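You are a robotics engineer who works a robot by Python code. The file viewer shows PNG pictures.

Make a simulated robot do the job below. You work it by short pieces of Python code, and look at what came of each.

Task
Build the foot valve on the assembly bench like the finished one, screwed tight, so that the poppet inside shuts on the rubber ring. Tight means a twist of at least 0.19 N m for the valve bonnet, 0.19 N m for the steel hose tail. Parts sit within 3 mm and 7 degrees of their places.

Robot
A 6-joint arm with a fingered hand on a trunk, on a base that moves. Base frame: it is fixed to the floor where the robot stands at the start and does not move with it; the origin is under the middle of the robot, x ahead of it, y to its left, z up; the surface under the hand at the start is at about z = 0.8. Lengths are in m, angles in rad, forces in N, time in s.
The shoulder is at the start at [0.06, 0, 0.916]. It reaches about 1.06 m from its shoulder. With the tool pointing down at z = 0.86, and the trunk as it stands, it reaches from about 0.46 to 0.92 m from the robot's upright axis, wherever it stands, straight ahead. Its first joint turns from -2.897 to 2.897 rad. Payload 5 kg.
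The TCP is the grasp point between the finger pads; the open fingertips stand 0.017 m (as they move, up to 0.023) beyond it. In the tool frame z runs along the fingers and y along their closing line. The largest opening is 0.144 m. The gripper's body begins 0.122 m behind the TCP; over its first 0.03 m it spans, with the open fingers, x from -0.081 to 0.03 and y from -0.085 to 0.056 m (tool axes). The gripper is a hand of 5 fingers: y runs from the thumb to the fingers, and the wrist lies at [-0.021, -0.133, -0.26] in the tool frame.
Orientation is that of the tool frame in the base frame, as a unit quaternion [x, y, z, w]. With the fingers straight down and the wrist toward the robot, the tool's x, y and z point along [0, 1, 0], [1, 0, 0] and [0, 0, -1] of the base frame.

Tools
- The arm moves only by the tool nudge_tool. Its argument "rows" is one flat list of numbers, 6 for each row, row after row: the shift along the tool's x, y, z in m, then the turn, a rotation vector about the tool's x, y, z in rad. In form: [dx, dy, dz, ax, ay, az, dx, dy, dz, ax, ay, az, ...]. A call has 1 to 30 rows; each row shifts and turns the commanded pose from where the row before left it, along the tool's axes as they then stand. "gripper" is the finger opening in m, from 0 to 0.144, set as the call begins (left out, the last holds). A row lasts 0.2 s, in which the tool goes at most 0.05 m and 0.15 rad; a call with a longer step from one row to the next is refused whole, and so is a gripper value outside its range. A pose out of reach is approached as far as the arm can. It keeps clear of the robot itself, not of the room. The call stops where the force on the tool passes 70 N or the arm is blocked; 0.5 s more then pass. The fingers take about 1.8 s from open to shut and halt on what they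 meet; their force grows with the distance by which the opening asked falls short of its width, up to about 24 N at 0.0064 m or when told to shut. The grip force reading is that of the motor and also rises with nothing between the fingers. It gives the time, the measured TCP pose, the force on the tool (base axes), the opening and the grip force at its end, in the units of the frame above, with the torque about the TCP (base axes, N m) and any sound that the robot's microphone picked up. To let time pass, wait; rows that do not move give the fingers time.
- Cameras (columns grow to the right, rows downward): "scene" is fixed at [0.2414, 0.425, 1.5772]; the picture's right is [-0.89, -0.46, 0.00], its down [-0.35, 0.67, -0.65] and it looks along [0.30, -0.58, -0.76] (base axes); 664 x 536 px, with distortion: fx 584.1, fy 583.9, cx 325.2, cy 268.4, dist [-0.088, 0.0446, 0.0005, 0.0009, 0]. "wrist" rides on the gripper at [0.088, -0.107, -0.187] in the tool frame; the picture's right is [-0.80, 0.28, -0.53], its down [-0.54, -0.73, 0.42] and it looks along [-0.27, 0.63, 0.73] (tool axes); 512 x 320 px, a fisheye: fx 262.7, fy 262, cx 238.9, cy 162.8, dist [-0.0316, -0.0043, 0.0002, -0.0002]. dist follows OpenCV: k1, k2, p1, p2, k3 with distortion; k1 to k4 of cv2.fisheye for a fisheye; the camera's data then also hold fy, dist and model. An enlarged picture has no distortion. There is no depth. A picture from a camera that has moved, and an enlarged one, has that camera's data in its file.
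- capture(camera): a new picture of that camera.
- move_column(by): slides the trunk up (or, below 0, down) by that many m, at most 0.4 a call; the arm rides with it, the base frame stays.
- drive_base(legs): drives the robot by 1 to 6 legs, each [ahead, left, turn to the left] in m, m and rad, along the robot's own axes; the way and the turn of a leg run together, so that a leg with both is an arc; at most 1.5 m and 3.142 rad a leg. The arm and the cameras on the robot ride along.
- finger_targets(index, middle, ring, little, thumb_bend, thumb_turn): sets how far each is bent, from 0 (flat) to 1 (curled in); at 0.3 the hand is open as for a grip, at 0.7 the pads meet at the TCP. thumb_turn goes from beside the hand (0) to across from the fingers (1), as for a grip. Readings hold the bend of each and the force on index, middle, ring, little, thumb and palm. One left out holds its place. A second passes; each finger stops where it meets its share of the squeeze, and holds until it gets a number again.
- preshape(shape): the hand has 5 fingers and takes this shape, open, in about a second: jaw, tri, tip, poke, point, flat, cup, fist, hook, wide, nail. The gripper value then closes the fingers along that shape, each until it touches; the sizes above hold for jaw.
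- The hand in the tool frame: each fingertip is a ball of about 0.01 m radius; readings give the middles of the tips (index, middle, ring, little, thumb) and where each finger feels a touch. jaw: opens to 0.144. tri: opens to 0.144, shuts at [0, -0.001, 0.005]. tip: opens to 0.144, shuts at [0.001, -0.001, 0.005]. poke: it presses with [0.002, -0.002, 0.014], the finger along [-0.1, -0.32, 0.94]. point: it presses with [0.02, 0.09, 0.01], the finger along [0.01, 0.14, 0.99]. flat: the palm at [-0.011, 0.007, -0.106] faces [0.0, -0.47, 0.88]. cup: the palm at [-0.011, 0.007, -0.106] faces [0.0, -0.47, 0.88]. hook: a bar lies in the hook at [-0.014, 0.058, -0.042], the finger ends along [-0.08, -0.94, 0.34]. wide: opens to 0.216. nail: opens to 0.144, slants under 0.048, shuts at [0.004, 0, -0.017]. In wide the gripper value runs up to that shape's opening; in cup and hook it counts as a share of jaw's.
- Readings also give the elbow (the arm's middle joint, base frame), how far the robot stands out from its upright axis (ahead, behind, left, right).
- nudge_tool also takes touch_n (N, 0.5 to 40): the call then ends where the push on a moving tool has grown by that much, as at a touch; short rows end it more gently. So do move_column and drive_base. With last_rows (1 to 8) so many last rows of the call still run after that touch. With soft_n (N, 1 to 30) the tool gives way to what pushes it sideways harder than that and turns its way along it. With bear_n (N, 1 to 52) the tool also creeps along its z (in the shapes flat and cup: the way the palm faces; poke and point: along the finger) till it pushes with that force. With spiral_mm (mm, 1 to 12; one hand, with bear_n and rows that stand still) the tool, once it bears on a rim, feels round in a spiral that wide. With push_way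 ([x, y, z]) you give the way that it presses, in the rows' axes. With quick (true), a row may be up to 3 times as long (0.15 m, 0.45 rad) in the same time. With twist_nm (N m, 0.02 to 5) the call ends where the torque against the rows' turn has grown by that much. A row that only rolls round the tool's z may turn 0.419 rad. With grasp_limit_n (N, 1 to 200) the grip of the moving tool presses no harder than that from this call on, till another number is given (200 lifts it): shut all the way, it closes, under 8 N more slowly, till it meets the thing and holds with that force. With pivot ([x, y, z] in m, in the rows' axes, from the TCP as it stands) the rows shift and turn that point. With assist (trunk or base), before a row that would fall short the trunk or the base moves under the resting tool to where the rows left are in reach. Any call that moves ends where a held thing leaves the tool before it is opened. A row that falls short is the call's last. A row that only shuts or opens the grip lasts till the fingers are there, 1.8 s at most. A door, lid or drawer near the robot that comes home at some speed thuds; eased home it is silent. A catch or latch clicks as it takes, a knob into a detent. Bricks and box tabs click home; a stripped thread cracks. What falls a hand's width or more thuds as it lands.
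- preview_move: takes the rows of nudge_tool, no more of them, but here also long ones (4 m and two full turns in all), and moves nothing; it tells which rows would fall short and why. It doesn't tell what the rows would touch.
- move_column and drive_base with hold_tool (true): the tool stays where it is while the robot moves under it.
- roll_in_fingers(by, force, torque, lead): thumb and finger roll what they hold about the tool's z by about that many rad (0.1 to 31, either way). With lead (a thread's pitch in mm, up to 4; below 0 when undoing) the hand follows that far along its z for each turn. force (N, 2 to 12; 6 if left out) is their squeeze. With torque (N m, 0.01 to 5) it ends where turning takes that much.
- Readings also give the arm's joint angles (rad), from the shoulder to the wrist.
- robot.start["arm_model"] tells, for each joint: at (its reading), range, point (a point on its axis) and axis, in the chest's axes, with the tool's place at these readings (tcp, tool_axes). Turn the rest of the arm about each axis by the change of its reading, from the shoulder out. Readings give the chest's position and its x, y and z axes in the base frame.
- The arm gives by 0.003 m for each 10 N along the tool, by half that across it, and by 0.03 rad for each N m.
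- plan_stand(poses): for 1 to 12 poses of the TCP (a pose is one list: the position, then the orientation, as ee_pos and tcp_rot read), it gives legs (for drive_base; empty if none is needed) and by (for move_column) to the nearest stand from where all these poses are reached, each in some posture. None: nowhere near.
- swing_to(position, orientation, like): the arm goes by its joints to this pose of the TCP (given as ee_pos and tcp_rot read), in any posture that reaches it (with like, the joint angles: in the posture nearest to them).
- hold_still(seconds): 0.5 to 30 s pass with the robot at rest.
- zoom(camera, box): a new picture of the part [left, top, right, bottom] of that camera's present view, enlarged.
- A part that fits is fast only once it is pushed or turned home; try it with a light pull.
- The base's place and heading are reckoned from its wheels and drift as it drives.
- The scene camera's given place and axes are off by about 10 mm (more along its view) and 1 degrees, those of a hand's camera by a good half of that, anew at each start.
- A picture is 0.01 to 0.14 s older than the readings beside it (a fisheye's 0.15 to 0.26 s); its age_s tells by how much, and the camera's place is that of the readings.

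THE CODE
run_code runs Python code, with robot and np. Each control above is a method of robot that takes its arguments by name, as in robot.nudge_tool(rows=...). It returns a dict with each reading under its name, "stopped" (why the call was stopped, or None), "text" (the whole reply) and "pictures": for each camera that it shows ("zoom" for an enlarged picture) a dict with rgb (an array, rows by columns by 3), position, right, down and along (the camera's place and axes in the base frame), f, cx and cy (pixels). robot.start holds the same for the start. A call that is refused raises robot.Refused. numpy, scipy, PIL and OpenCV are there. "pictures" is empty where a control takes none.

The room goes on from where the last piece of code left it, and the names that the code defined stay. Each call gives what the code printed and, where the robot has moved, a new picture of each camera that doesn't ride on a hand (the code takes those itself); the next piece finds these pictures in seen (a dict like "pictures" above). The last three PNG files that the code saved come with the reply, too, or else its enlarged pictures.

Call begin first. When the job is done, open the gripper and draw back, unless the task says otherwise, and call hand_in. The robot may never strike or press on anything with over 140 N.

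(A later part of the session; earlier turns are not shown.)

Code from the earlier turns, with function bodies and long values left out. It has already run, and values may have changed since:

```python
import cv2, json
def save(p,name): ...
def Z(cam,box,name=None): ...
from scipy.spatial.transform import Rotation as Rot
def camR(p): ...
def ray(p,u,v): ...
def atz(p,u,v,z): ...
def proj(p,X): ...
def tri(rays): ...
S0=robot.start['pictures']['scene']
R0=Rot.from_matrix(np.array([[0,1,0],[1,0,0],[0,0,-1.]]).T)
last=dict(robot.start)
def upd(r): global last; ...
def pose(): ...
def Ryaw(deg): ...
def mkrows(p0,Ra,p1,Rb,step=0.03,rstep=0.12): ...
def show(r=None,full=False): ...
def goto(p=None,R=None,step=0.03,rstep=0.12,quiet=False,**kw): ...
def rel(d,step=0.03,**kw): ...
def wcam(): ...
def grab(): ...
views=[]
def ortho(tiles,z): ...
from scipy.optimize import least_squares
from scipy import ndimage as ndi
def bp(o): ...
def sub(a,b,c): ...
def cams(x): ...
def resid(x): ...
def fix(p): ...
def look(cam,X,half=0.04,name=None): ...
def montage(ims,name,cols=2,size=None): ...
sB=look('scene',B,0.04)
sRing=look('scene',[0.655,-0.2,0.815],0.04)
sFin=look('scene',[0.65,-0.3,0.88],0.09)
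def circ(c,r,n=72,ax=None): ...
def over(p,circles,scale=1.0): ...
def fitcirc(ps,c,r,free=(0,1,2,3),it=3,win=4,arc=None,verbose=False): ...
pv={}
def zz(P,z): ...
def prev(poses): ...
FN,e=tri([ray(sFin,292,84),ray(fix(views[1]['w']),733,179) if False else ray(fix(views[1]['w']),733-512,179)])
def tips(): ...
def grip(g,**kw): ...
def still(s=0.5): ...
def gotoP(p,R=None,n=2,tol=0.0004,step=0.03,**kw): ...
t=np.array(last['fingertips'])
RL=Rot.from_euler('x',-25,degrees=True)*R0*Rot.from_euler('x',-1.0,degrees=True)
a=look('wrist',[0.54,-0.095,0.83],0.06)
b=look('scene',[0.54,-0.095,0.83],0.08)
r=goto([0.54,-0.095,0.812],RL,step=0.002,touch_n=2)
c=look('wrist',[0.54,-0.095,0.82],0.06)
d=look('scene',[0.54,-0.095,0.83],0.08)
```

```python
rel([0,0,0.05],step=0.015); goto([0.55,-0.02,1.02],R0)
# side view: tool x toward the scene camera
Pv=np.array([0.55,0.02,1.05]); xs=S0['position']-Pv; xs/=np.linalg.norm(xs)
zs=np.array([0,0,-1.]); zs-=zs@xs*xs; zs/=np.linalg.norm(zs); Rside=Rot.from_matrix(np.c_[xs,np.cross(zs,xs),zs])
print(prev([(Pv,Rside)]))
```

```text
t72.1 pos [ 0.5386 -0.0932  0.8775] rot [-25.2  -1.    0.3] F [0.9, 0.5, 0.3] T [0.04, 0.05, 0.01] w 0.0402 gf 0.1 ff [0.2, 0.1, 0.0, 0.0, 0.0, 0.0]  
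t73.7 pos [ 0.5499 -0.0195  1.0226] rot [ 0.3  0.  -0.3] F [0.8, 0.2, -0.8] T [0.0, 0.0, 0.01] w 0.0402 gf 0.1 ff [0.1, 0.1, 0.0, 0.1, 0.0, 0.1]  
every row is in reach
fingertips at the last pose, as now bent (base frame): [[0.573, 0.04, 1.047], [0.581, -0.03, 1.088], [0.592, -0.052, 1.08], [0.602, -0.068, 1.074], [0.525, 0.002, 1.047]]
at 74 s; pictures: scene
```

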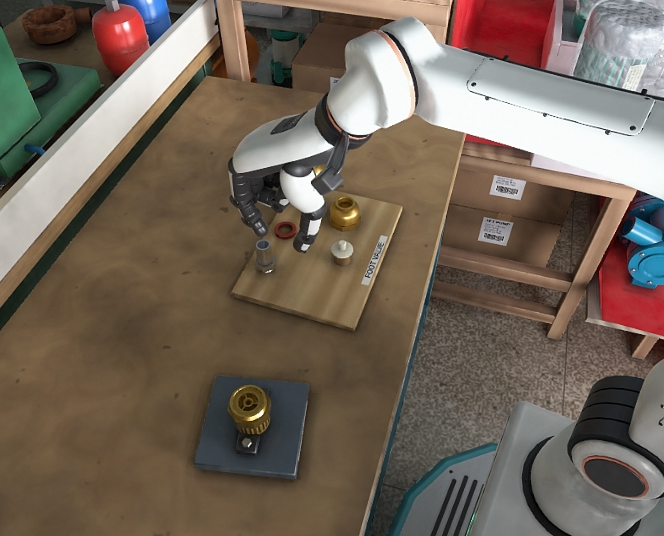

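```python
Pv=np.array([0.53,0.04,1.10]); goto(Pv,Rside); still()
def toolgrid(p,scale=1):
    im=p['rgb'].copy(); P,R=pose()
    for y in np.arange(-0.05,0.051,0.01):
        for z in np.arange(-0.04,0.031,0.01):
            u,v=proj(p,P+R.apply([0,y,z]))[0]; cv2.circle(im,(int(u),int(v)),3 if abs(y)+abs(z)<1e-6 else 1,(0,255,0),-1)
    for t in tips():
        u,v=proj(p,t)[0]; cv2.circle(im,(int(u),int(v)),3,(255,0,0),-1)
    return im
ims=[]
ims.append(toolgrid(look('scene',Pv,0.05)))
grip(0.012); still(); print(last['grip_width'],last['fingertips']); ims.append(toolgrid(look('scene',Pv,0.05)))
upd(robot.preshape(shape='nail')); grip(0.048); still(); print(last['grip_width'],last['fingertips']);ims.append(toolgrid(look('scene',Pv,0.05)))
grip(0.039); still(); print(last['grip_width'],last['fingertips']);ims.append(toolgrid(look('scene',Pv,0.05)))
montage(ims,'a.png')
look('scene',Pv+Rside.apply([0,0,-0.08]),0.13,'b.png');
```

```text
t76.0 pos [0.5329 0.038  1.0994] rot [44.2 14.9 35.4] F [-0.4, 0.0, 0.2] T [0.01, -0.02, 0.02] w 0.0402 gf 0.0 ff [0.1, 0.1, 0.1, 0.1, 0.0, 0.1]  
0.0107 [[0.0013, 0.0161, 0.0065], [-0.0114, -0.0049, -0.0669], [-0.0349, -0.0095, -0.0793], [-0.052, -0.0121, -0.0874], [0.0001, -0.0166, 0.0036]]
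0.0489 [[0.0018, 0.0341, -0.0169], [-0.0114, -0.0049, -0.0669], [-0.0349, -0.0095, -0.0793], [-0.052, -0.0121, -0.0874], [0.0021, -0.0357, -0.0172]]
0.0375 [[0.0024, 0.0297, -0.0158], [-0.0114, -0.0049, -0.0669], [-0.035, -0.0104, -0.0772], [-0.0517, -0.012, -0.0885], [0.0017, -0.0296, -0.0175]]
at 84 s; pictures: scene, a.png, b.png
```

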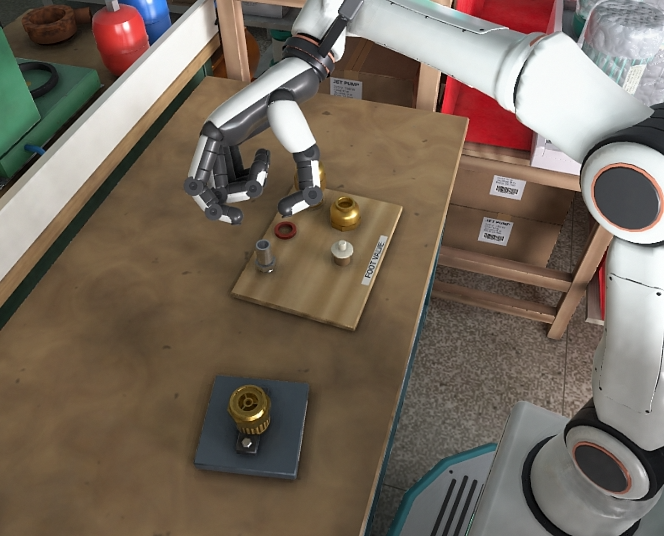

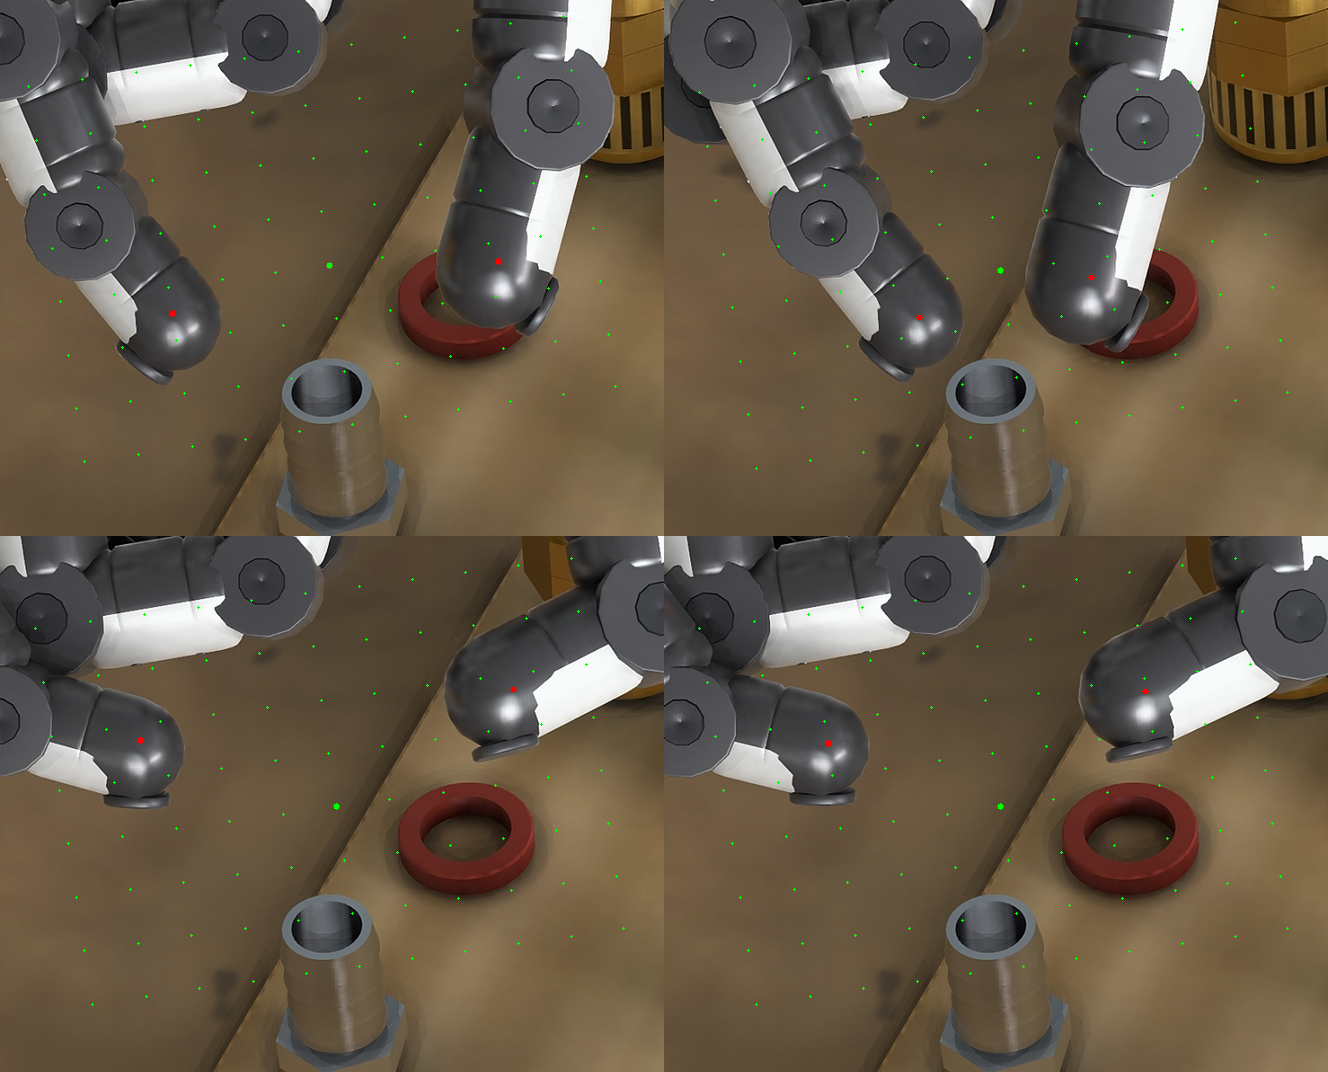

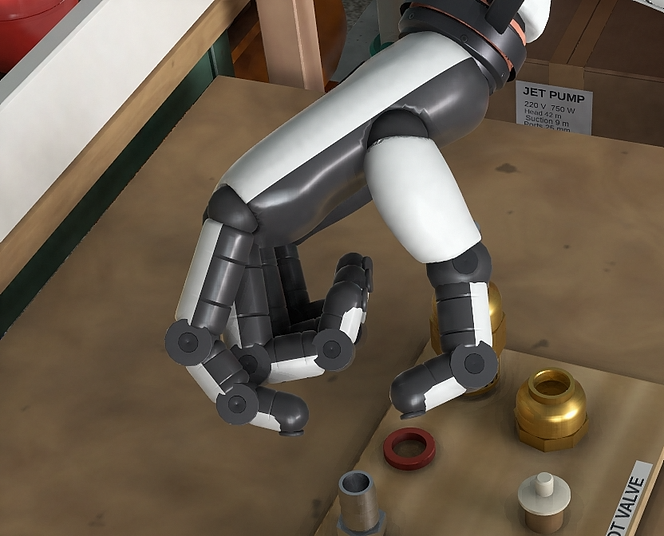

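```python
def Rlean(yaw,lean,pitch=0): return Ryaw(yaw)*Rot.from_euler('y',-lean,degrees=True)*Rot.from_euler('x',pitch,degrees=True)
print(Rlean(0,25).apply([0,0,-1]),RL.apply([0,0,-1]))
RR=Rlean(18,13)
print(RR.apply([0,0,-1]))
RGc=np.array([0.6617,-0.1991,0.8176])
grip(0.048)
off=np.array([0.002,-0.0005,-0.009])
Pg=RGc-RR.apply(off); print(Pg)
print(prev([(zz(Pg,1.03),RR),(zz(Pg,0.812),RR)]))
```

```text
[0.     0.4226 0.9063] [-0.0175  0.4226  0.9062]
[-0.0695  0.2139  0.9744]
[ 0.6634 -0.2027  0.8093]
every row is in reach
fingertips at the last pose, as now bent (base frame): [[0.694, -0.188, 0.828], [0.657, -0.202, 0.881], [0.658, -0.222, 0.897], [0.661, -0.236, 0.911], [0.628, -0.209, 0.83]]
at 85 s; pictures: scene
```

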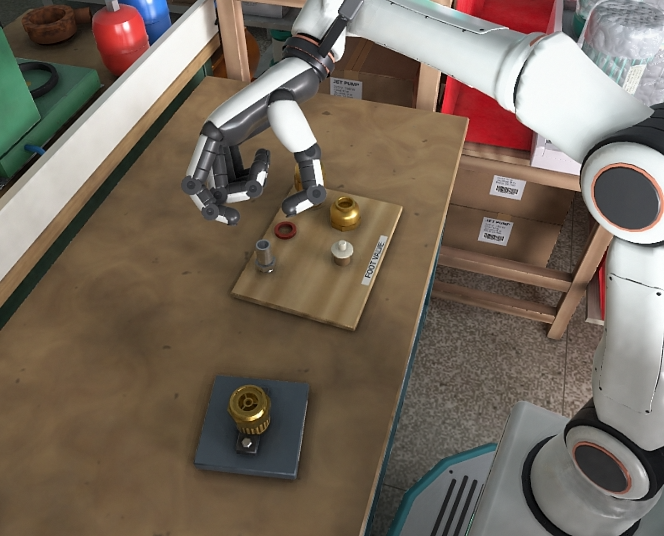

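```python
goto(zz(Pg,1.05),RR)
goto(zz(Pg,0.93),RR,step=0.015)
a=look('scene',[0.66,-0.24,0.93],0.12); b=look('wrist',[0.66,-0.23,0.90],0.12)
gotoP(zz(Pg,0.865),RR,step=0.01,touch_n=3)
c=look('scene',[0.66,-0.24,0.90],0.12); d=look('wrist',[0.66,-0.2,0.85],0.08)
montage([a,b,c,d],'a.png')
```

```text
t87.2 pos [ 0.6647 -0.2032  1.0501] rot [-12.6  -1.7  17.7] F [-0.2, 0.2, 0.2] T [0.0, 0.01, -0.02] w 0.0452 gf 0.1 ff [0.1, 0.0, 0.0, 0.0, 0.1, 0.0]  
t89.4 pos [ 0.6609 -0.2049  0.9329] rot [-13.   -2.4  18.2] F [0.2, 0.0, -0.1] T [-0.01, 0.02, -0.02] w 0.0452 gf 0.0 ff [0.0, 0.0, 0.0, 0.0, 0.0, 0.0]  
t93.8 pos [ 0.6638 -0.2032  0.8655] rot [-12.9  -2.4  18.2] F [0.4, -0.4, -0.1] T [-0.02, 0.01, -0.01] w 0.0452 gf 0.1 ff [0.0, 0.1, 0.0, 0.0, 0.1, 0.1]
at 94 s; pictures: scene, a.png
```

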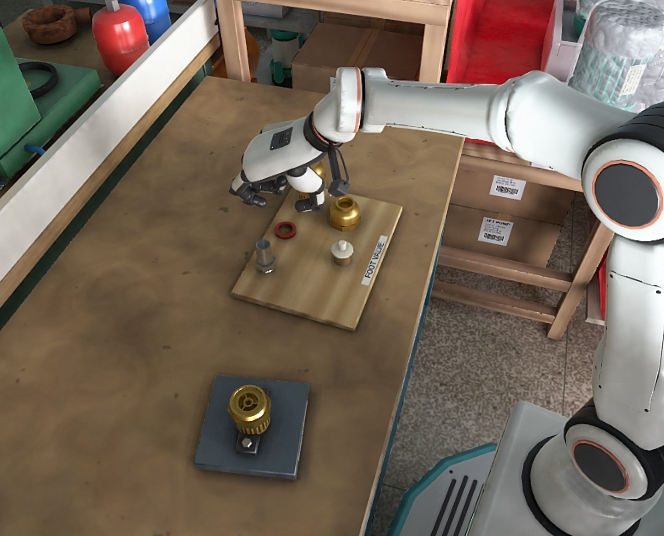

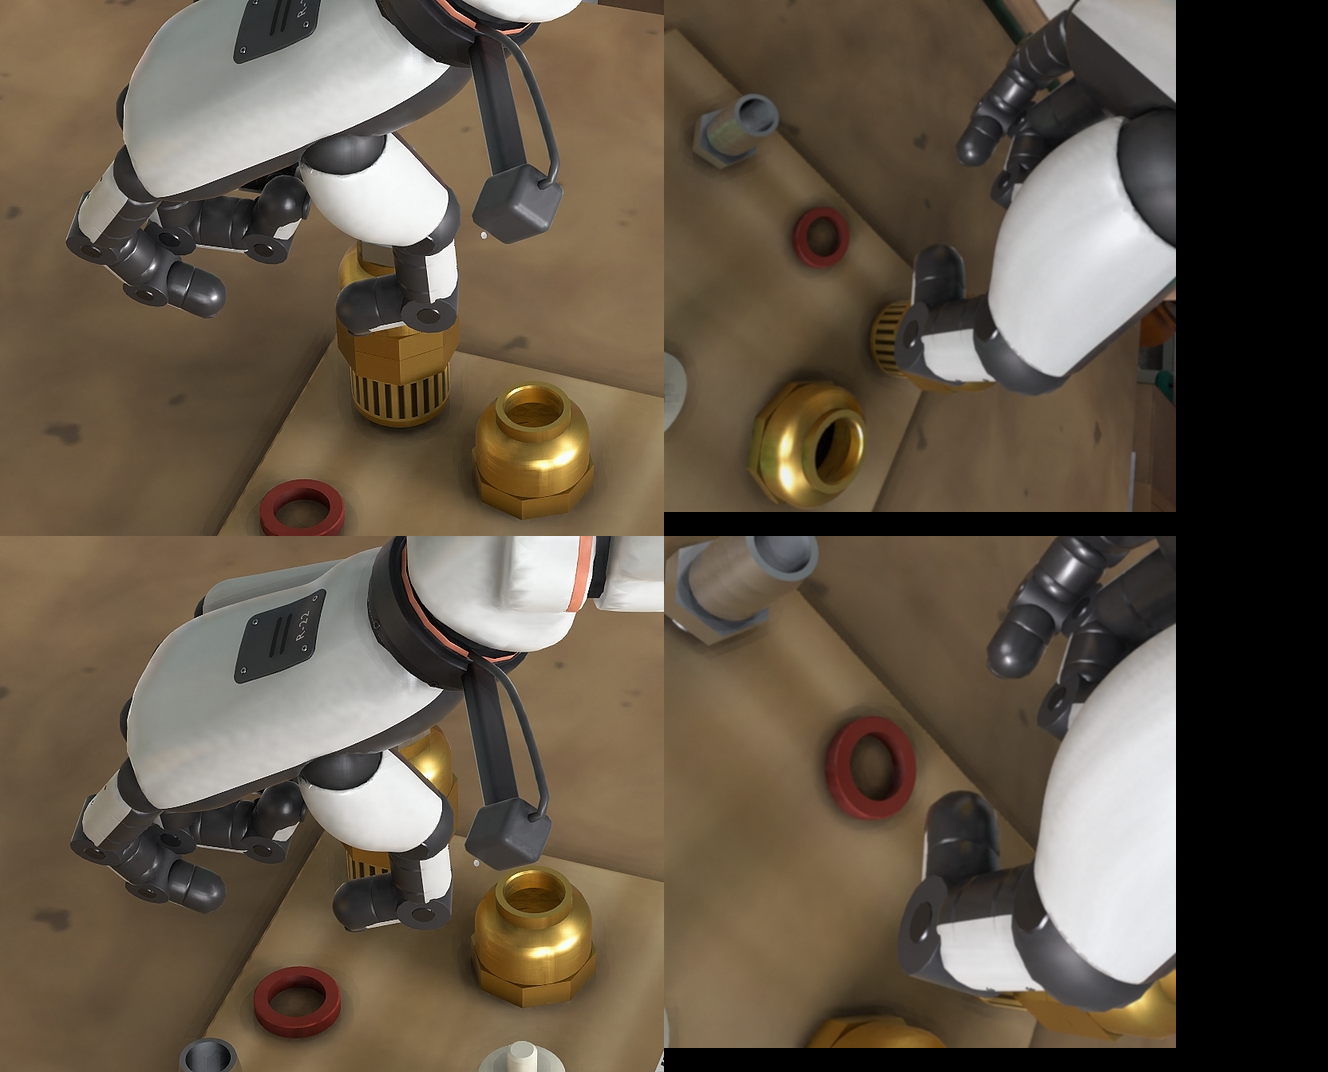

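```python
def mark(im,p,pts,col=(255,0,0)):
    im=im.copy()
    for u,v in proj(p,np.array(pts)): cv2.circle(im,(int(round(u)),int(round(v))),3,col,-1)
    return im
def redfit(p,c,free=(0,1),ro=0.0200,h=0.0067,verbose=True):
    """fit a horizontal ring (top centre c) to the outline of the red region"""
    im=p['rgb'].astype(float); m=(im[...,0]>1.55*im[...,1])&(im[...,2]>0.8*im[...,1])&(im[...,0]>35)
    m=ndi.binary_opening(m,iterations=2)
    lab,n=ndi.label(m); sizes=ndi.sum(m,lab,range(1,n+1)); m=np.isin(lab,1+np.nonzero(sizes>300)[0])
    ys,xs=np.nonzero(m); hull=cv2.convexHull(np.c_[xs,ys].astype(np.int32))[:,0].astype(float)
    def f(y):
        cc=np.array(c,float); cc[list(free)]=y
        Q=proj(p,np.r_[circ(cc-[0,0,0.0004],ro),circ(cc-[0,0,h-0.0004],ro)]); Hh=cv2.convexHull(Q.astype(np.float32))
        return np.array([cv2.pointPolygonTest(Hh,(float(a),float(b)),True) for a,b in hull])-0.7
    s=least_squares(f,np.array(c,float)[list(free)],diff_step=2e-4,loss='cauchy',f_scale=1.0,x_scale=1e-3)
    cc=np.array(c,float); cc[list(free)]=s.x
    if verbose: print('ring',cc,'res',np.median(np.abs(s.fun)).round(2),len(hull))
    return cc
gotoP(zz(Pg,0.822),RR,step=0.005,touch_n=3)
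c=look('scene',[0.66,-0.2,0.825],0.05); d=look('wrist',[0.66,-0.2,0.825],0.05)
rc=redfit(c,RGc); rd=redfit(d,RGc); print(tips())
montage([mark(over(c,[(rc,0.02),(rc,0.0134)]),c,tips()),mark(over(d,[(rd,0.02),(rd,0.0134)]),d,tips())],'a.png')
```

```text
t97.4 pos [ 0.6647 -0.203   0.82  ] rot [-12.8  -2.2  17.8] F [0.1, 0.3, 0.4] T [0.0, -0.02, 0.02] w 0.0452 gf 0.0 ff [0.0, 0.0, 0.0, 0.1, 0.1, 0.1]  
ring [ 0.6618 -0.1984  0.8176] res 0.47 33
ring [ 0.6617 -0.1969  0.8176] res 0.92 46
(array([ 0.6954, -0.1876,  0.8344]), array([ 0.6294, -0.2085,  0.8372]))
at 97 s; pictures: scene, a.png
```

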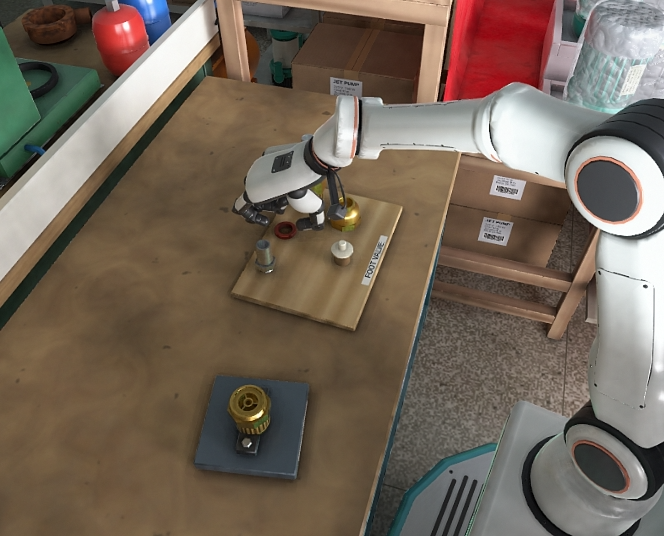

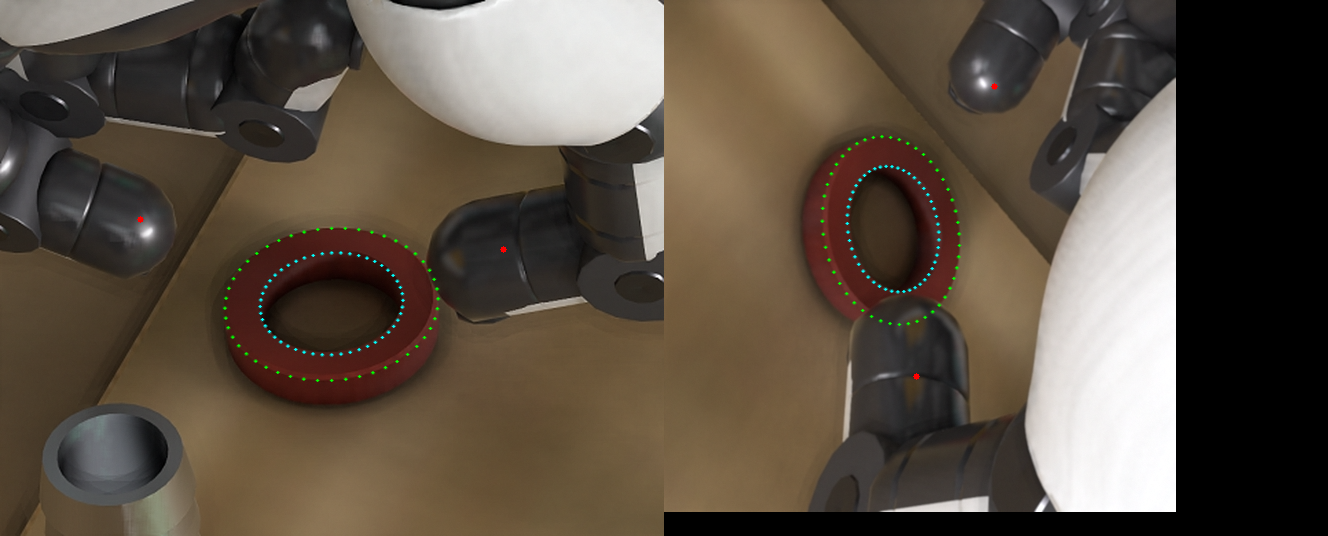

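```python
print(atz(c,178,280,0.811),atz(c,240,165,0.811))
Pg2=np.array([0.6622,-0.2020,0.815])
gotoP(Pg2,RR,step=0.003,touch_n=2)
r=goto(zz(Pg2,0.803),RR,step=0.001,touch_n=2); print(r['text']); print(tips())
c=look('scene',[0.66,-0.2,0.82],0.05); d=look('wrist',[0.66,-0.2,0.82],0.05)
rc=redfit(c,RGc); rd=redfit(d,RGc)
montage([mark(c['rgb'],c,tips()),mark(d['rgb'],d,tips())],'a.png')
```

```text
[ 0.6946 -0.1961  0.811 ] [ 0.7    -0.2283  0.811 ]
t99.5 pos [ 0.6639 -0.2035  0.8158] rot [-13.   -1.8  18.1] F [0.6, -0.7, 0.5] T [0.0, 0.03, 0.01] w 0.0452 gf 0.2 ff [0.0, 0.1, 0.0, 0.0, 0.1, 0.1]  
t102.1 pos [ 0.6598 -0.2038  0.8091] rot [-12.5  -2.1  18. ] F [-0.1, 0.4, 0.1] T [0.01, 0.01, 0.01] w 0.0445 gf 0.0 ff [0.6, 0.0, 0.1, 0.1, 0.0, 0.0] STOP stopped in row 10: the force on the tool changed by as much as was asked; the commanded pose now lies on the row's line, as far along as the tool got
clock: 102.1
ee_pos: [0.6598, -0.2038, 0.8091]
tcp_rot: [0.584, 0.805, -0.064, 0.09]
contact_force: [-0.1, 0.4, 0.1]
wrist_torque: [0.01, 0.01, 0.01]
grip_width: 0.0445
gripper_force: 0.0
shape: nail
bend: [0.66, 0.93, 0.95, 0.96, 0.48, 1.0]
finger forces: [0.6, 0.0, 0.1, 0.1, 0.0, 0.0]
fingertips: [[0.0019, 0.034, -0.0151], [-0.0114, -0.0049, -0.0669], [-0.035, -0.0104, -0.0772], [-0.0517, -0.012, -0.0885], [0.0016, -0.0352, -0.0181]]
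touch: [[0.007, 0.0288, -0.0054], -, -, -, -]
joint angles: [0.428, 0.276, 0.0, 1.838, 0.501, 0.562, -1.456]
elbow: [0.1819, -0.056, 1.2433]
joints allow a turn about the tool's z of: [0.175, -1.571]
trunk travel left (down, up): [-0.325, 0.265]
robot x, y, heading: [-0.0003, -0.001, 0.0]
stands out: [0.743, 0.319, 0.319, 0.319]
chest position: [-0.0001, 0.0012, 0.9171]
chest axes: [[1.0, 0.0, -0.001], [0.0, 1.0, 0.0001], [0.001, -0.0001, 1.0]]
stopped in row 10: the force on the tool changed by as much as was asked; the commanded pose now lies on the row's line, as far along as the tool got
(array([ 0.6905, -0.1883,  0.8235]), array([ 0.6246, -0.2095,  0.8263]))
ring [ 0.6617 -0.1976  0.8176] res 5.34 15
ring [ 0.662  -0.1981  0.8176] res 0.63 30
at 102 s; pictures: scene, a.png
```

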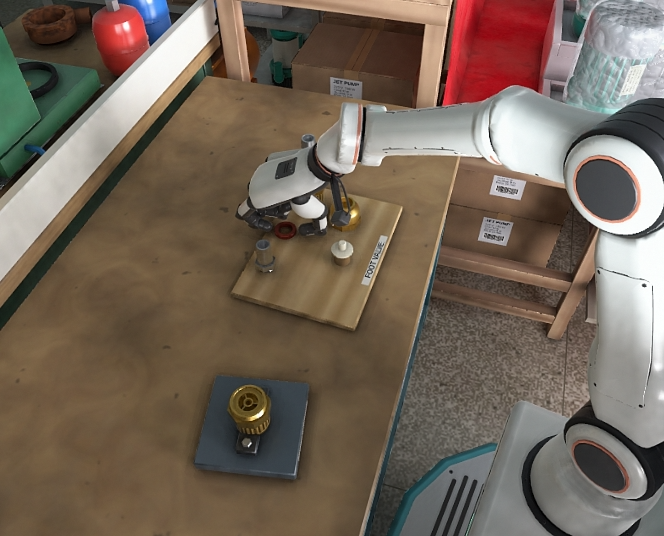

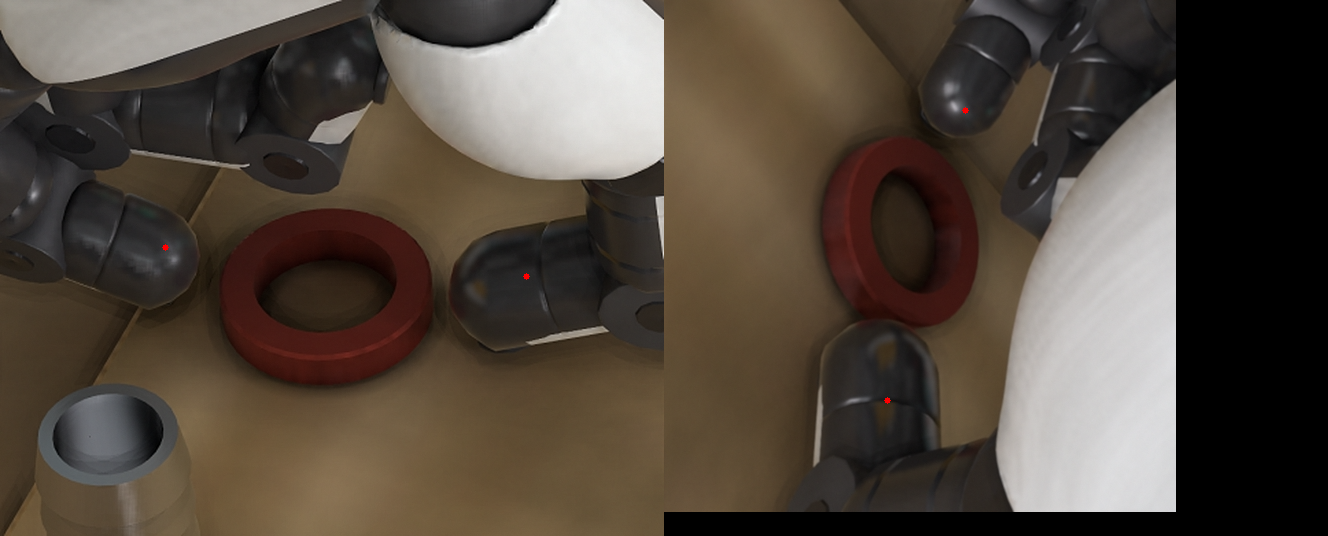

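```python
def touch():
    for l in last['text'].split('\n'):
        if l.startswith('touch') or 'sound' in l or 'heard' in l: print(l)
r=upd(robot.nudge_tool(rows=[0]*18,bear_n=3)); show(); touch()
r=upd(robot.nudge_tool(rows=[0]*60,gripper=0.0,grasp_limit_n=5,bear_n=3)); print(r['text']); print(tips())
c=look('scene',[0.66,-0.2,0.82],0.05); d=look('wrist',[0.66,-0.2,0.82],0.05)
montage([mark(c['rgb'],c,tips()),mark(d['rgb'],d,tips())],'a.png')
```

```text
t102.8 pos [ 0.6618 -0.2038  0.8079] rot [-12.6  -2.3  17.9] F [-0.8, -0.9, 1.8] T [0.05, -0.03, -0.01] w 0.0443 gf 0.1 ff [2.2, 0.0, 0.1, 0.1, 0.0, 0.0]  
touch: [[0.0066, 0.0293, -0.0052], -, -, -, -]
clock: 105.1
ee_pos: [0.6614, -0.2039, 0.8077]
tcp_rot: [0.584, 0.805, -0.064, 0.09]
contact_force: [0.8, -0.4, 2.7]
mean force: [0.69, 0.3, 3.06]
wrist_torque: [0.05, -0.02, 0.01]
grip_width: 0.0345
gripper_force: 4.5
shape: nail
bend: [0.71, 1.0, 1.0, 1.0, 0.48, 1.0]
finger forces: [5.0, 0.0, 0.0, 0.0, 3.2, 0.1]
fingertips: [[0.0032, 0.0274, -0.0164], [-0.0118, -0.0032, -0.081], [-0.0353, -0.0069, -0.0908], [-0.0523, -0.0085, -0.099], [0.0024, -0.0288, -0.0179]]
touch: [[0.0035, 0.0201, -0.0107], -, -, -, [0.0007, -0.0198, -0.0104]]
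joint angles: [0.428, 0.279, 0.0, 1.836, 0.504, 0.56, -1.457]
elbow: [0.1836, -0.0549, 1.2451]
joints allow a turn about the tool's z of: [0.175, -1.571]
trunk travel left (down, up): [-0.325, 0.265]
robot x, y, heading: [-0.0003, -0.001, 0.0]
stands out: [0.739, 0.319, 0.319, 0.319]
chest position: [-0.0001, 0.0012, 0.9172]
chest axes: [[1.0, 0.0, -0.0009], [0.0, 1.0, 0.0001], [0.0009, -0.0001, 1.0]]
(array([ 0.6853, -0.189 ,  0.8231]), array([ 0.632 , -0.2069,  0.8246]))
at 105 s; pictures: scene, a.png
```

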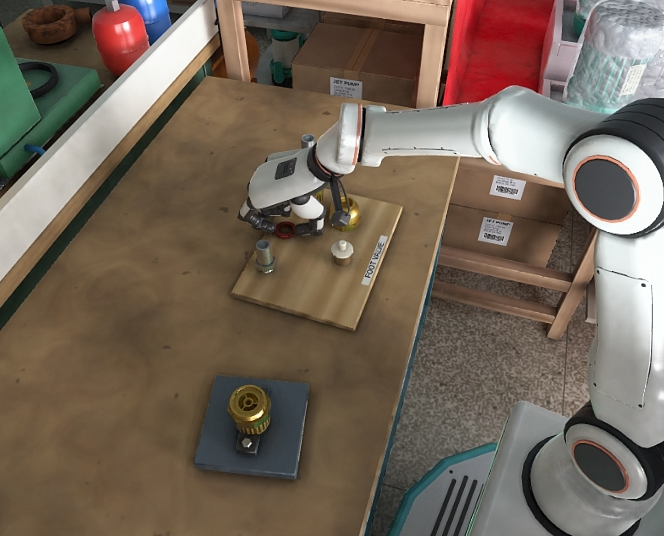

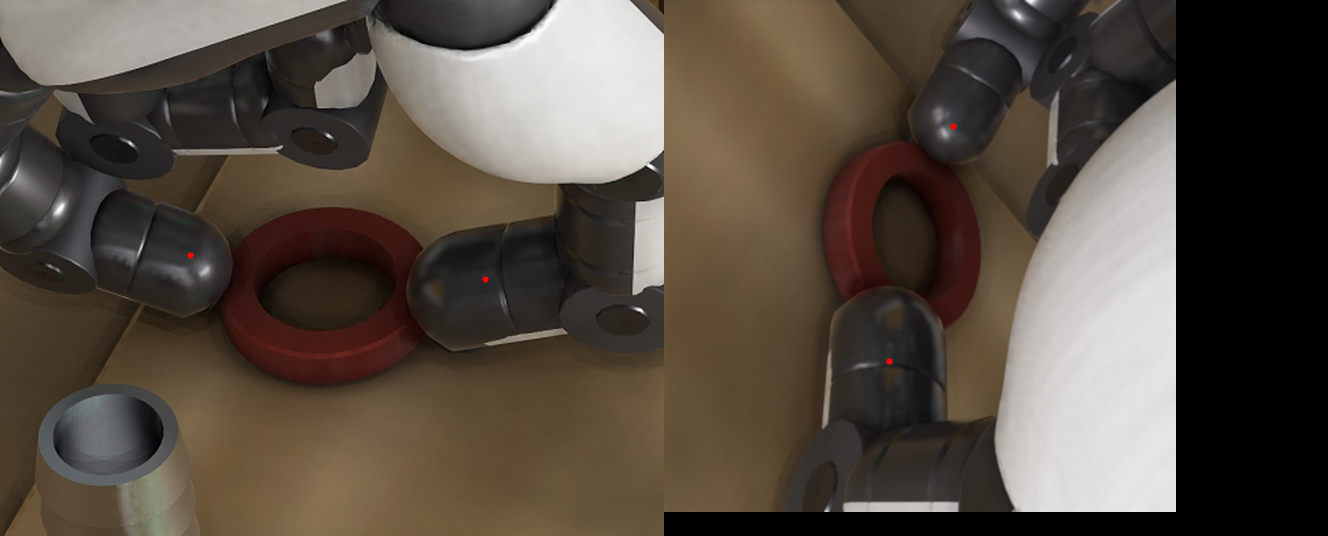

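```python
rel([0,0,0.016],step=0.008); touch(); still(1.0); show(); touch()
c=look('scene',[0.66,-0.2,0.83],0.05); d=look('wrist',[0.66,-0.2,0.83],0.05)
montage([mark(c['rgb'],c,tips()),mark(d['rgb'],d,tips())],'a.png')
```

```text
t106.1 pos [ 0.6603 -0.2045  0.823 ] rot [-12.5  -2.1  18. ] F [-0.4, 0.3, 0.0] T [0.06, -0.02, 0.01] w 0.0344 gf 5.2 ff [2.6, 0.1, 0.1, 0.1, 3.0, 0.0]  
touch: [[0.0028, 0.0204, -0.0121], -, -, -, [0.0012, -0.0204, -0.0088]]
t107.1 pos [ 0.6609 -0.2047  0.8227] rot [-12.5  -2.1  18. ] F [0.2, -0.2, -0.4] T [-0.04, 0.03, 0.0] w 0.0344 gf 5.2 ff [2.5, 0.0, 0.0, 0.0, 3.1, 0.1]  
touch: [[0.0028, 0.0193, -0.0124], -, -, -, [0.0007, -0.0203, -0.0091]]
at 107 s; pictures: scene, a.png
```

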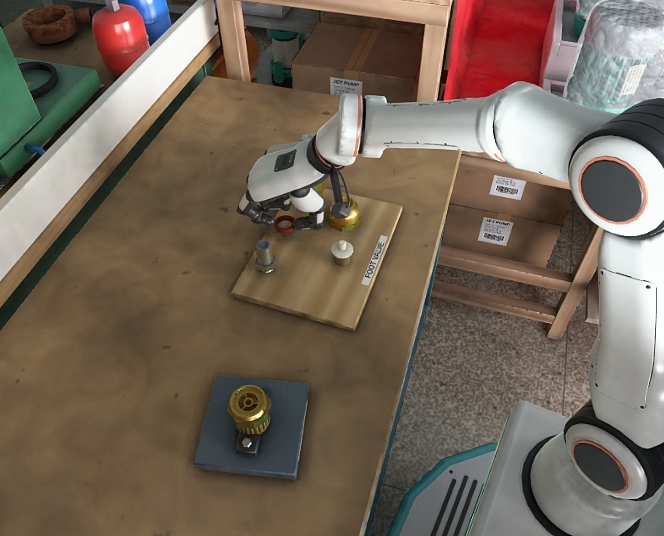

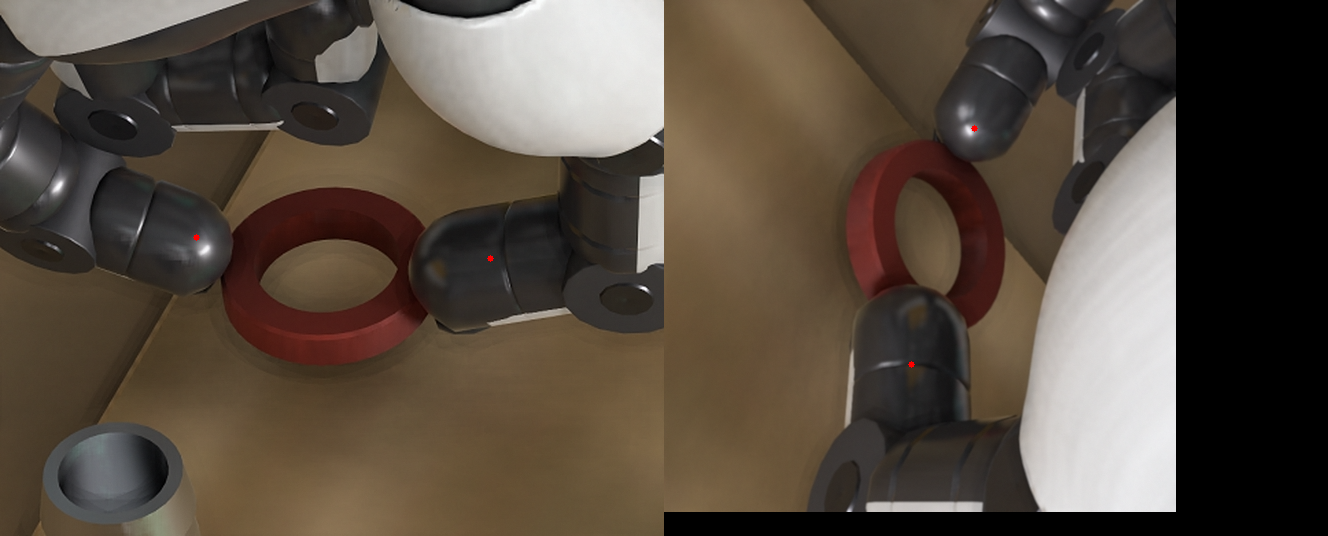

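```python
p0,Ra=pose()
goto(zz(p0,0.905),Ra,step=0.01); touch()
RB=Rlean(45,13)
Bc=np.array([0.5128,0.152,0.8765])
ringoff=np.array([0.0015,0.0005,-0.0105])
Pb=zz(Bc,0.91)-RB.apply(ringoff)
goto([0.60,-0.03,0.915],Ra,step=0.02); touch()
goto(Pb,RB,step=0.02,rstep=0.06); touch(); still()
c=look('scene',zz(Bc,0.89),0.055); d=look('wrist',zz(Bc,0.89),0.055)
montage([mark(c['rgb'],c,tips()),mark(d['rgb'],d,tips())],'a.png')
```

```text
t109.3 pos [ 0.6602 -0.2031  0.9064] rot [-12.6  -2.2  18.1] F [0.0, -0.2, 0.1] T [0.01, -0.03, 0.01] w 0.0344 gf 4.9 ff [2.6, 0.1, 0.0, 0.0, 3.0, 0.1]  
touch: [[0.0027, 0.0197, -0.0122], -, -, -, [0.0008, -0.0198, -0.0092]]
t112.2 pos [ 0.6029 -0.0304  0.9149] rot [-12.5  -2.   17.9] F [0.3, 0.3, 0.7] T [0.0, 0.0, -0.07] w 0.0325 gf 4.4 ff [3.7, 0.0, 0.0, 0.0, 3.5, 0.1]  
touch: [[0.0022, 0.0194, -0.0066], -, -, -, [0.0001, -0.0202, -0.0064]]
t115.0 pos [0.5153 0.1507 0.8985] rot [-12.4  -5.4  44.2] F [-0.4, 0.0, 0.2] T [0.01, -0.01, 0.0] w 0.0321 gf 4.8 ff [3.9, 0.0, 0.0, 0.0, 3.9, 0.0]  
touch: [[0.0048, 0.0188, -0.0063], -, -, -, [0.0018, -0.0199, -0.007]]
at 116 s; pictures: scene, a.png
```

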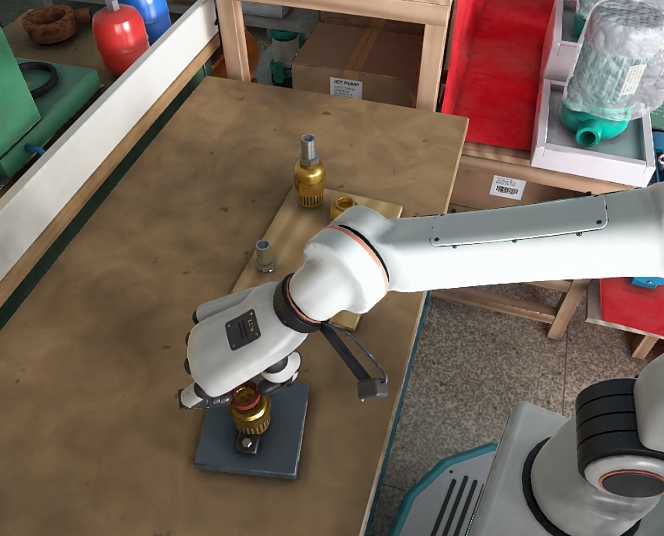

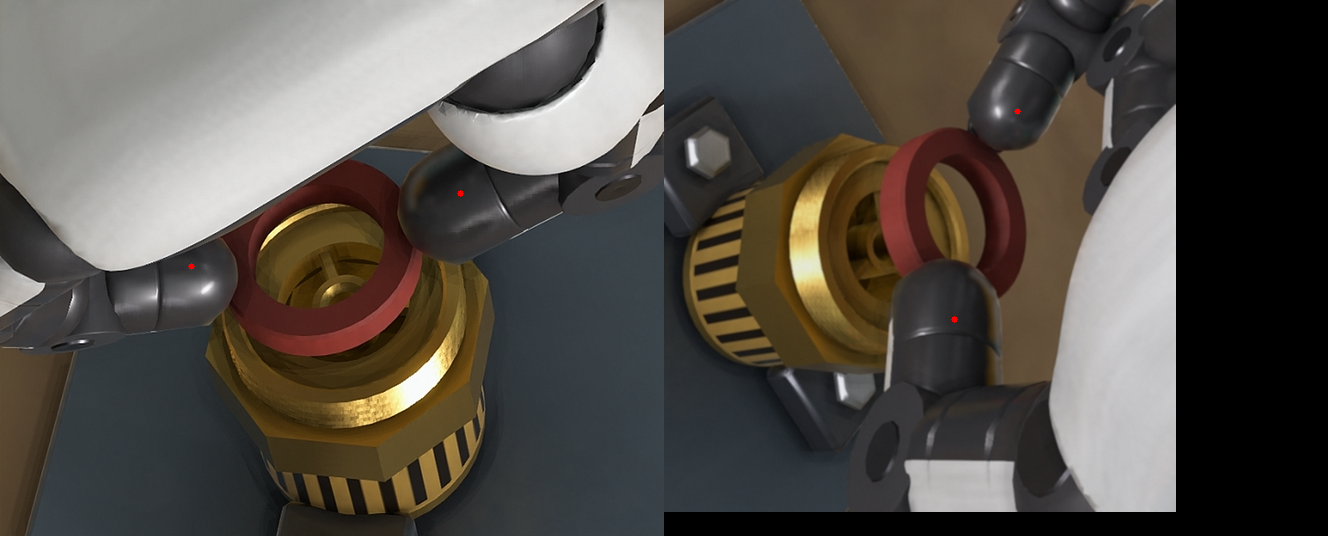

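```python
def redmask(p):
    im=cv2.GaussianBlur(p['rgb'],(0,0),0.8).astype(float); m=(im[...,0]>1.5*im[...,1])&(im[...,2]>0.78*im[...,1])&(im[...,0]>28)
    m=ndi.binary_opening(m,iterations=1)
    lab,n=ndi.label(m); sizes=ndi.sum(m,lab,range(1,n+1)); return np.isin(lab,1+np.nonzero(sizes>300)[0])
def ringrender(p,cc,ax,ro=0.0200,ri=0.0134,h=0.0067,ss=2):
    Hh,Ww=p['rgb'].shape[:2]; M=np.zeros((Hh*ss,Ww*ss),np.uint8); dn=ax.apply([0,0,-1.])
    P=lambda X:np.round(((proj(p,X)+.5)*ss-.5)*16).astype(np.int32)
    Q=np.r_[P(circ(cc+dn*0.0004,ro,72,ax)),P(circ(cc+dn*(h-0.0004),ro,72,ax))]
    cv2.fillConvexPoly(M,cv2.convexHull(Q),1,8,4)
    A=np.zeros_like(M);Bm=np.zeros_like(M)
    cv2.fillConvexPoly(A,P(circ(cc,ri,72,ax)),1,8,4);cv2.fillConvexPoly(Bm,P(circ(cc+dn*h,ri,72,ax)),1,8,4)
    return (M>0)&~((A>0)&(Bm>0))
def ringdist(p,pts,cc,ax,ro=0.0200,ri=0.0134,h=0.0067):
    dn=ax.apply([0,0,-1.])
    Hh=cv2.convexHull(proj(p,np.r_[circ(cc+dn*0.0004,ro,72,ax),circ(cc+dn*(h-0.0004),ro,72,ax)]).astype(np.float32))
    A=proj(p,circ(cc,ri,72,ax)).astype(np.float32);Bm=proj(p,circ(cc+dn*h,ri,72,ax)).astype(np.float32)
    out=[]
    for a,b in pts:
        q=(float(a),float(b))
        out.append(min(cv2.pointPolygonTest(Hh,q,True),-min(cv2.pointPolygonTest(A,q,True),cv2.pointPolygonTest(Bm,q,True))))
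    return np.array(out)
def ringfit(ps,c0,t0=(0,0),free=(0,1,2,3,4)):
    E=[]
    for p in ps:
        m=redmask(p); e=m&~ndi.binary_erosion(m); ys,xs=np.nonzero(e); E.append(np.c_[xs,ys][::4])
    x=np.r_[c0,t0].astype(float); free=list(free); sc=np.array([1e-3]*3+[0.05]*2)
    def f(y):
        xx=x.copy(); xx[free]=x[free]+(y-10)*sc[free]
        return np.concatenate([ringdist(p,e,xx[:3],Rot.from_rotvec([xx[3],xx[4],0]))-0.5 for p,e in zip(ps,E)])
    y=np.full(len(free),10.)
    for fs in (5,1): s=least_squares(f,y,diff_step=2e-3,loss='cauchy',f_scale=fs); y=s.x
    x[free]+=(y-10)*sc[free]
    print('ring',x[:3],'tilt deg',np.degrees(x[3:]).round(1),'res',np.median(np.abs(s.fun)).round(2))
    return x
def ringov(p,x):
    ax=Rot.from_rotvec([x[3],x[4],0]); return [(x[:3],0.02,ax),(x[:3],0.0134,ax),(x[:3]+ax.apply([0,0,-0.0067]),0.02,ax)]
p0,Ra=pose()
xr=ringfit([c,d],p0+Ra.apply(ringoff))
xr1=ringfit([d],xr[:3],xr[3:]); xr2=ringfit([c],xr[:3],xr[3:])
bodyc=lambda Bc:[(zz(Bc,0.8802),0.0243),(zz(Bc,0.8765),0.0135),(zz(Bc,0.8765),0.0065)]
montage([over(c,ringov(c,xr)+bodyc(Bc)),over(d,ringov(d,xr)+bodyc(Bc))],'a.png')
```

```text
ring [0.5136 0.1548 0.9038] tilt deg [-2.6 -1.7] res 3.4
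ring [0.5194 0.1548 0.8981] tilt deg [-0.6 -5.7] res 2.5
ring [0.5168 0.1517 0.8956] tilt deg [-5.2 -3.4] res 2.51
at 116 s; pictures: a.png
```

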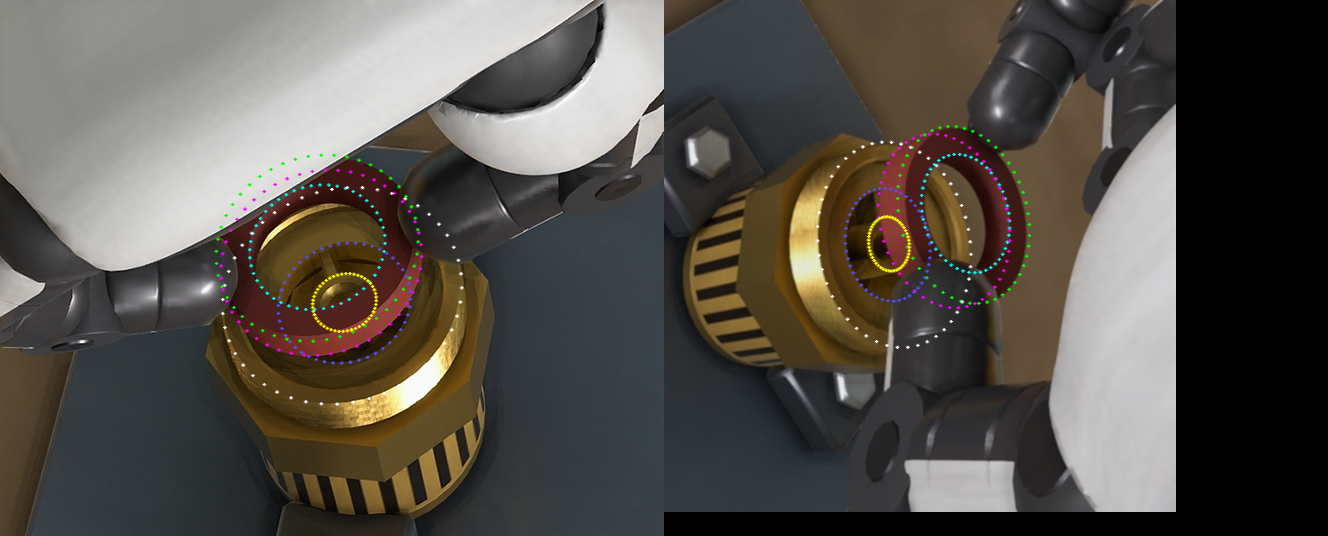

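```python
def edgepts(p,st=4):
    m=redmask(p); e=m&~ndi.binary_erosion(m); ys,xs=np.nonzero(e); return np.c_[xs,ys][::st]
pp=[sRing]+pv['ring']; EE=[edgepts(p) for p in pp]
def f(y):
    y=(y-10)*1e-3
    return np.concatenate([ringdist(p,e,RGc+[y[3+2*i],y[4+2*i],0],Rot.identity(),0.02+y[0],0.0134+y[1],0.0067+y[2])-0.5 for i,(p,e) in enumerate(zip(pp,EE))])
s=least_squares(f,np.full(9,10.),diff_step=2e-3,loss='cauchy',f_scale=2); print(s.x-10,np.median(np.abs(s.fun)))
montage([np.dstack([redmask(p)*np.uint8(255)]*3)//2+p['rgb']//2 for p in (c,d)],'a.png')
```

```text
[ 0.0862  0.005  -1.9392  0.3026  0.4739 -1.3244  0.0448 -0.3568 -0.0357] 1.4411837668755634
at 116 s; pictures: a.png
```

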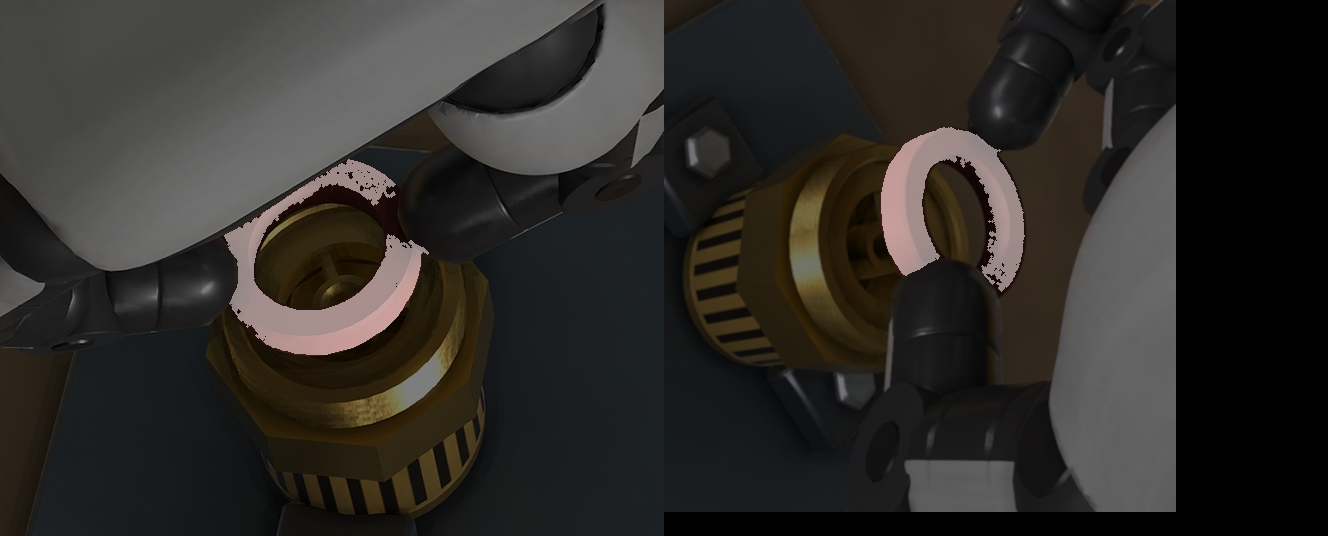

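```python
def redmask(p):
    im=cv2.GaussianBlur(p['rgb'].astype(np.float32),(0,0),0.8); m=(im[...,0]>1.75*im[...,1])&(im[...,2]>0.5*im[...,1])&(im[...,0]>22)
    m=ndi.binary_closing(ndi.binary_opening(m,iterations=1),iterations=2)
    lab,n=ndi.label(m); sizes=ndi.sum(m,lab,range(1,n+1)); return np.isin(lab,1+np.nonzero(sizes>300)[0])
EE=[edgepts(p) for p in pp]
s=least_squares(f,np.full(9,10.),diff_step=2e-3,loss='cauchy',f_scale=2); print(s.x-10,np.median(np.abs(s.fun)))
xr=ringfit([c,d],xr[:3]); xr1=ringfit([d],xr[:3],xr[3:]); xr2=ringfit([c],xr[:3],xr[3:])
for p in (sB,c,d):
    for z_,r_ in ((0.8802,0.0243),(0.8765,0.0135)):
        fitcirc([p],zz(Bc,z_),r_,free=(0,1),verbose=True,win=5)
montage([np.dstack([redmask(p)*np.uint8(255)]*3)//2+p['rgb']//2 for p in (c,d)]+[over(p,ringov(p,xr)) for p in (c,d)],'a.png')
```

```text
[ 0.0194 -0.1199  0.7069  0.5021  0.4058 -0.8894 -0.1277 -0.0443 -0.122 ] 0.308924246312577
ring [0.5137 0.1549 0.9035] tilt deg [-3.1  0.8] res 0.63
ring [0.5131 0.1546 0.9038] tilt deg [-2.4  0. ] res 0.33
ring [0.512  0.1566 0.9079] tilt deg [-2.8  2.1] res 0.83
[0.513  0.1518 0.8802 0.0243] med 1.0022433755239466
[0.513  0.1519 0.8765 0.0135] med 0.23862237881513396
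[0.5132 0.152  0.8802 0.0243] med 0.2604506660230337
[0.5131 0.1519 0.8765 0.0135] med 0.23386175434091142
[0.5128 0.1514 0.8802 0.0243] med 0.3132087604370156
[0.5129 0.1515 0.8765 0.0135] med 0.18258194173618056
at 116 s; pictures: a.png
```

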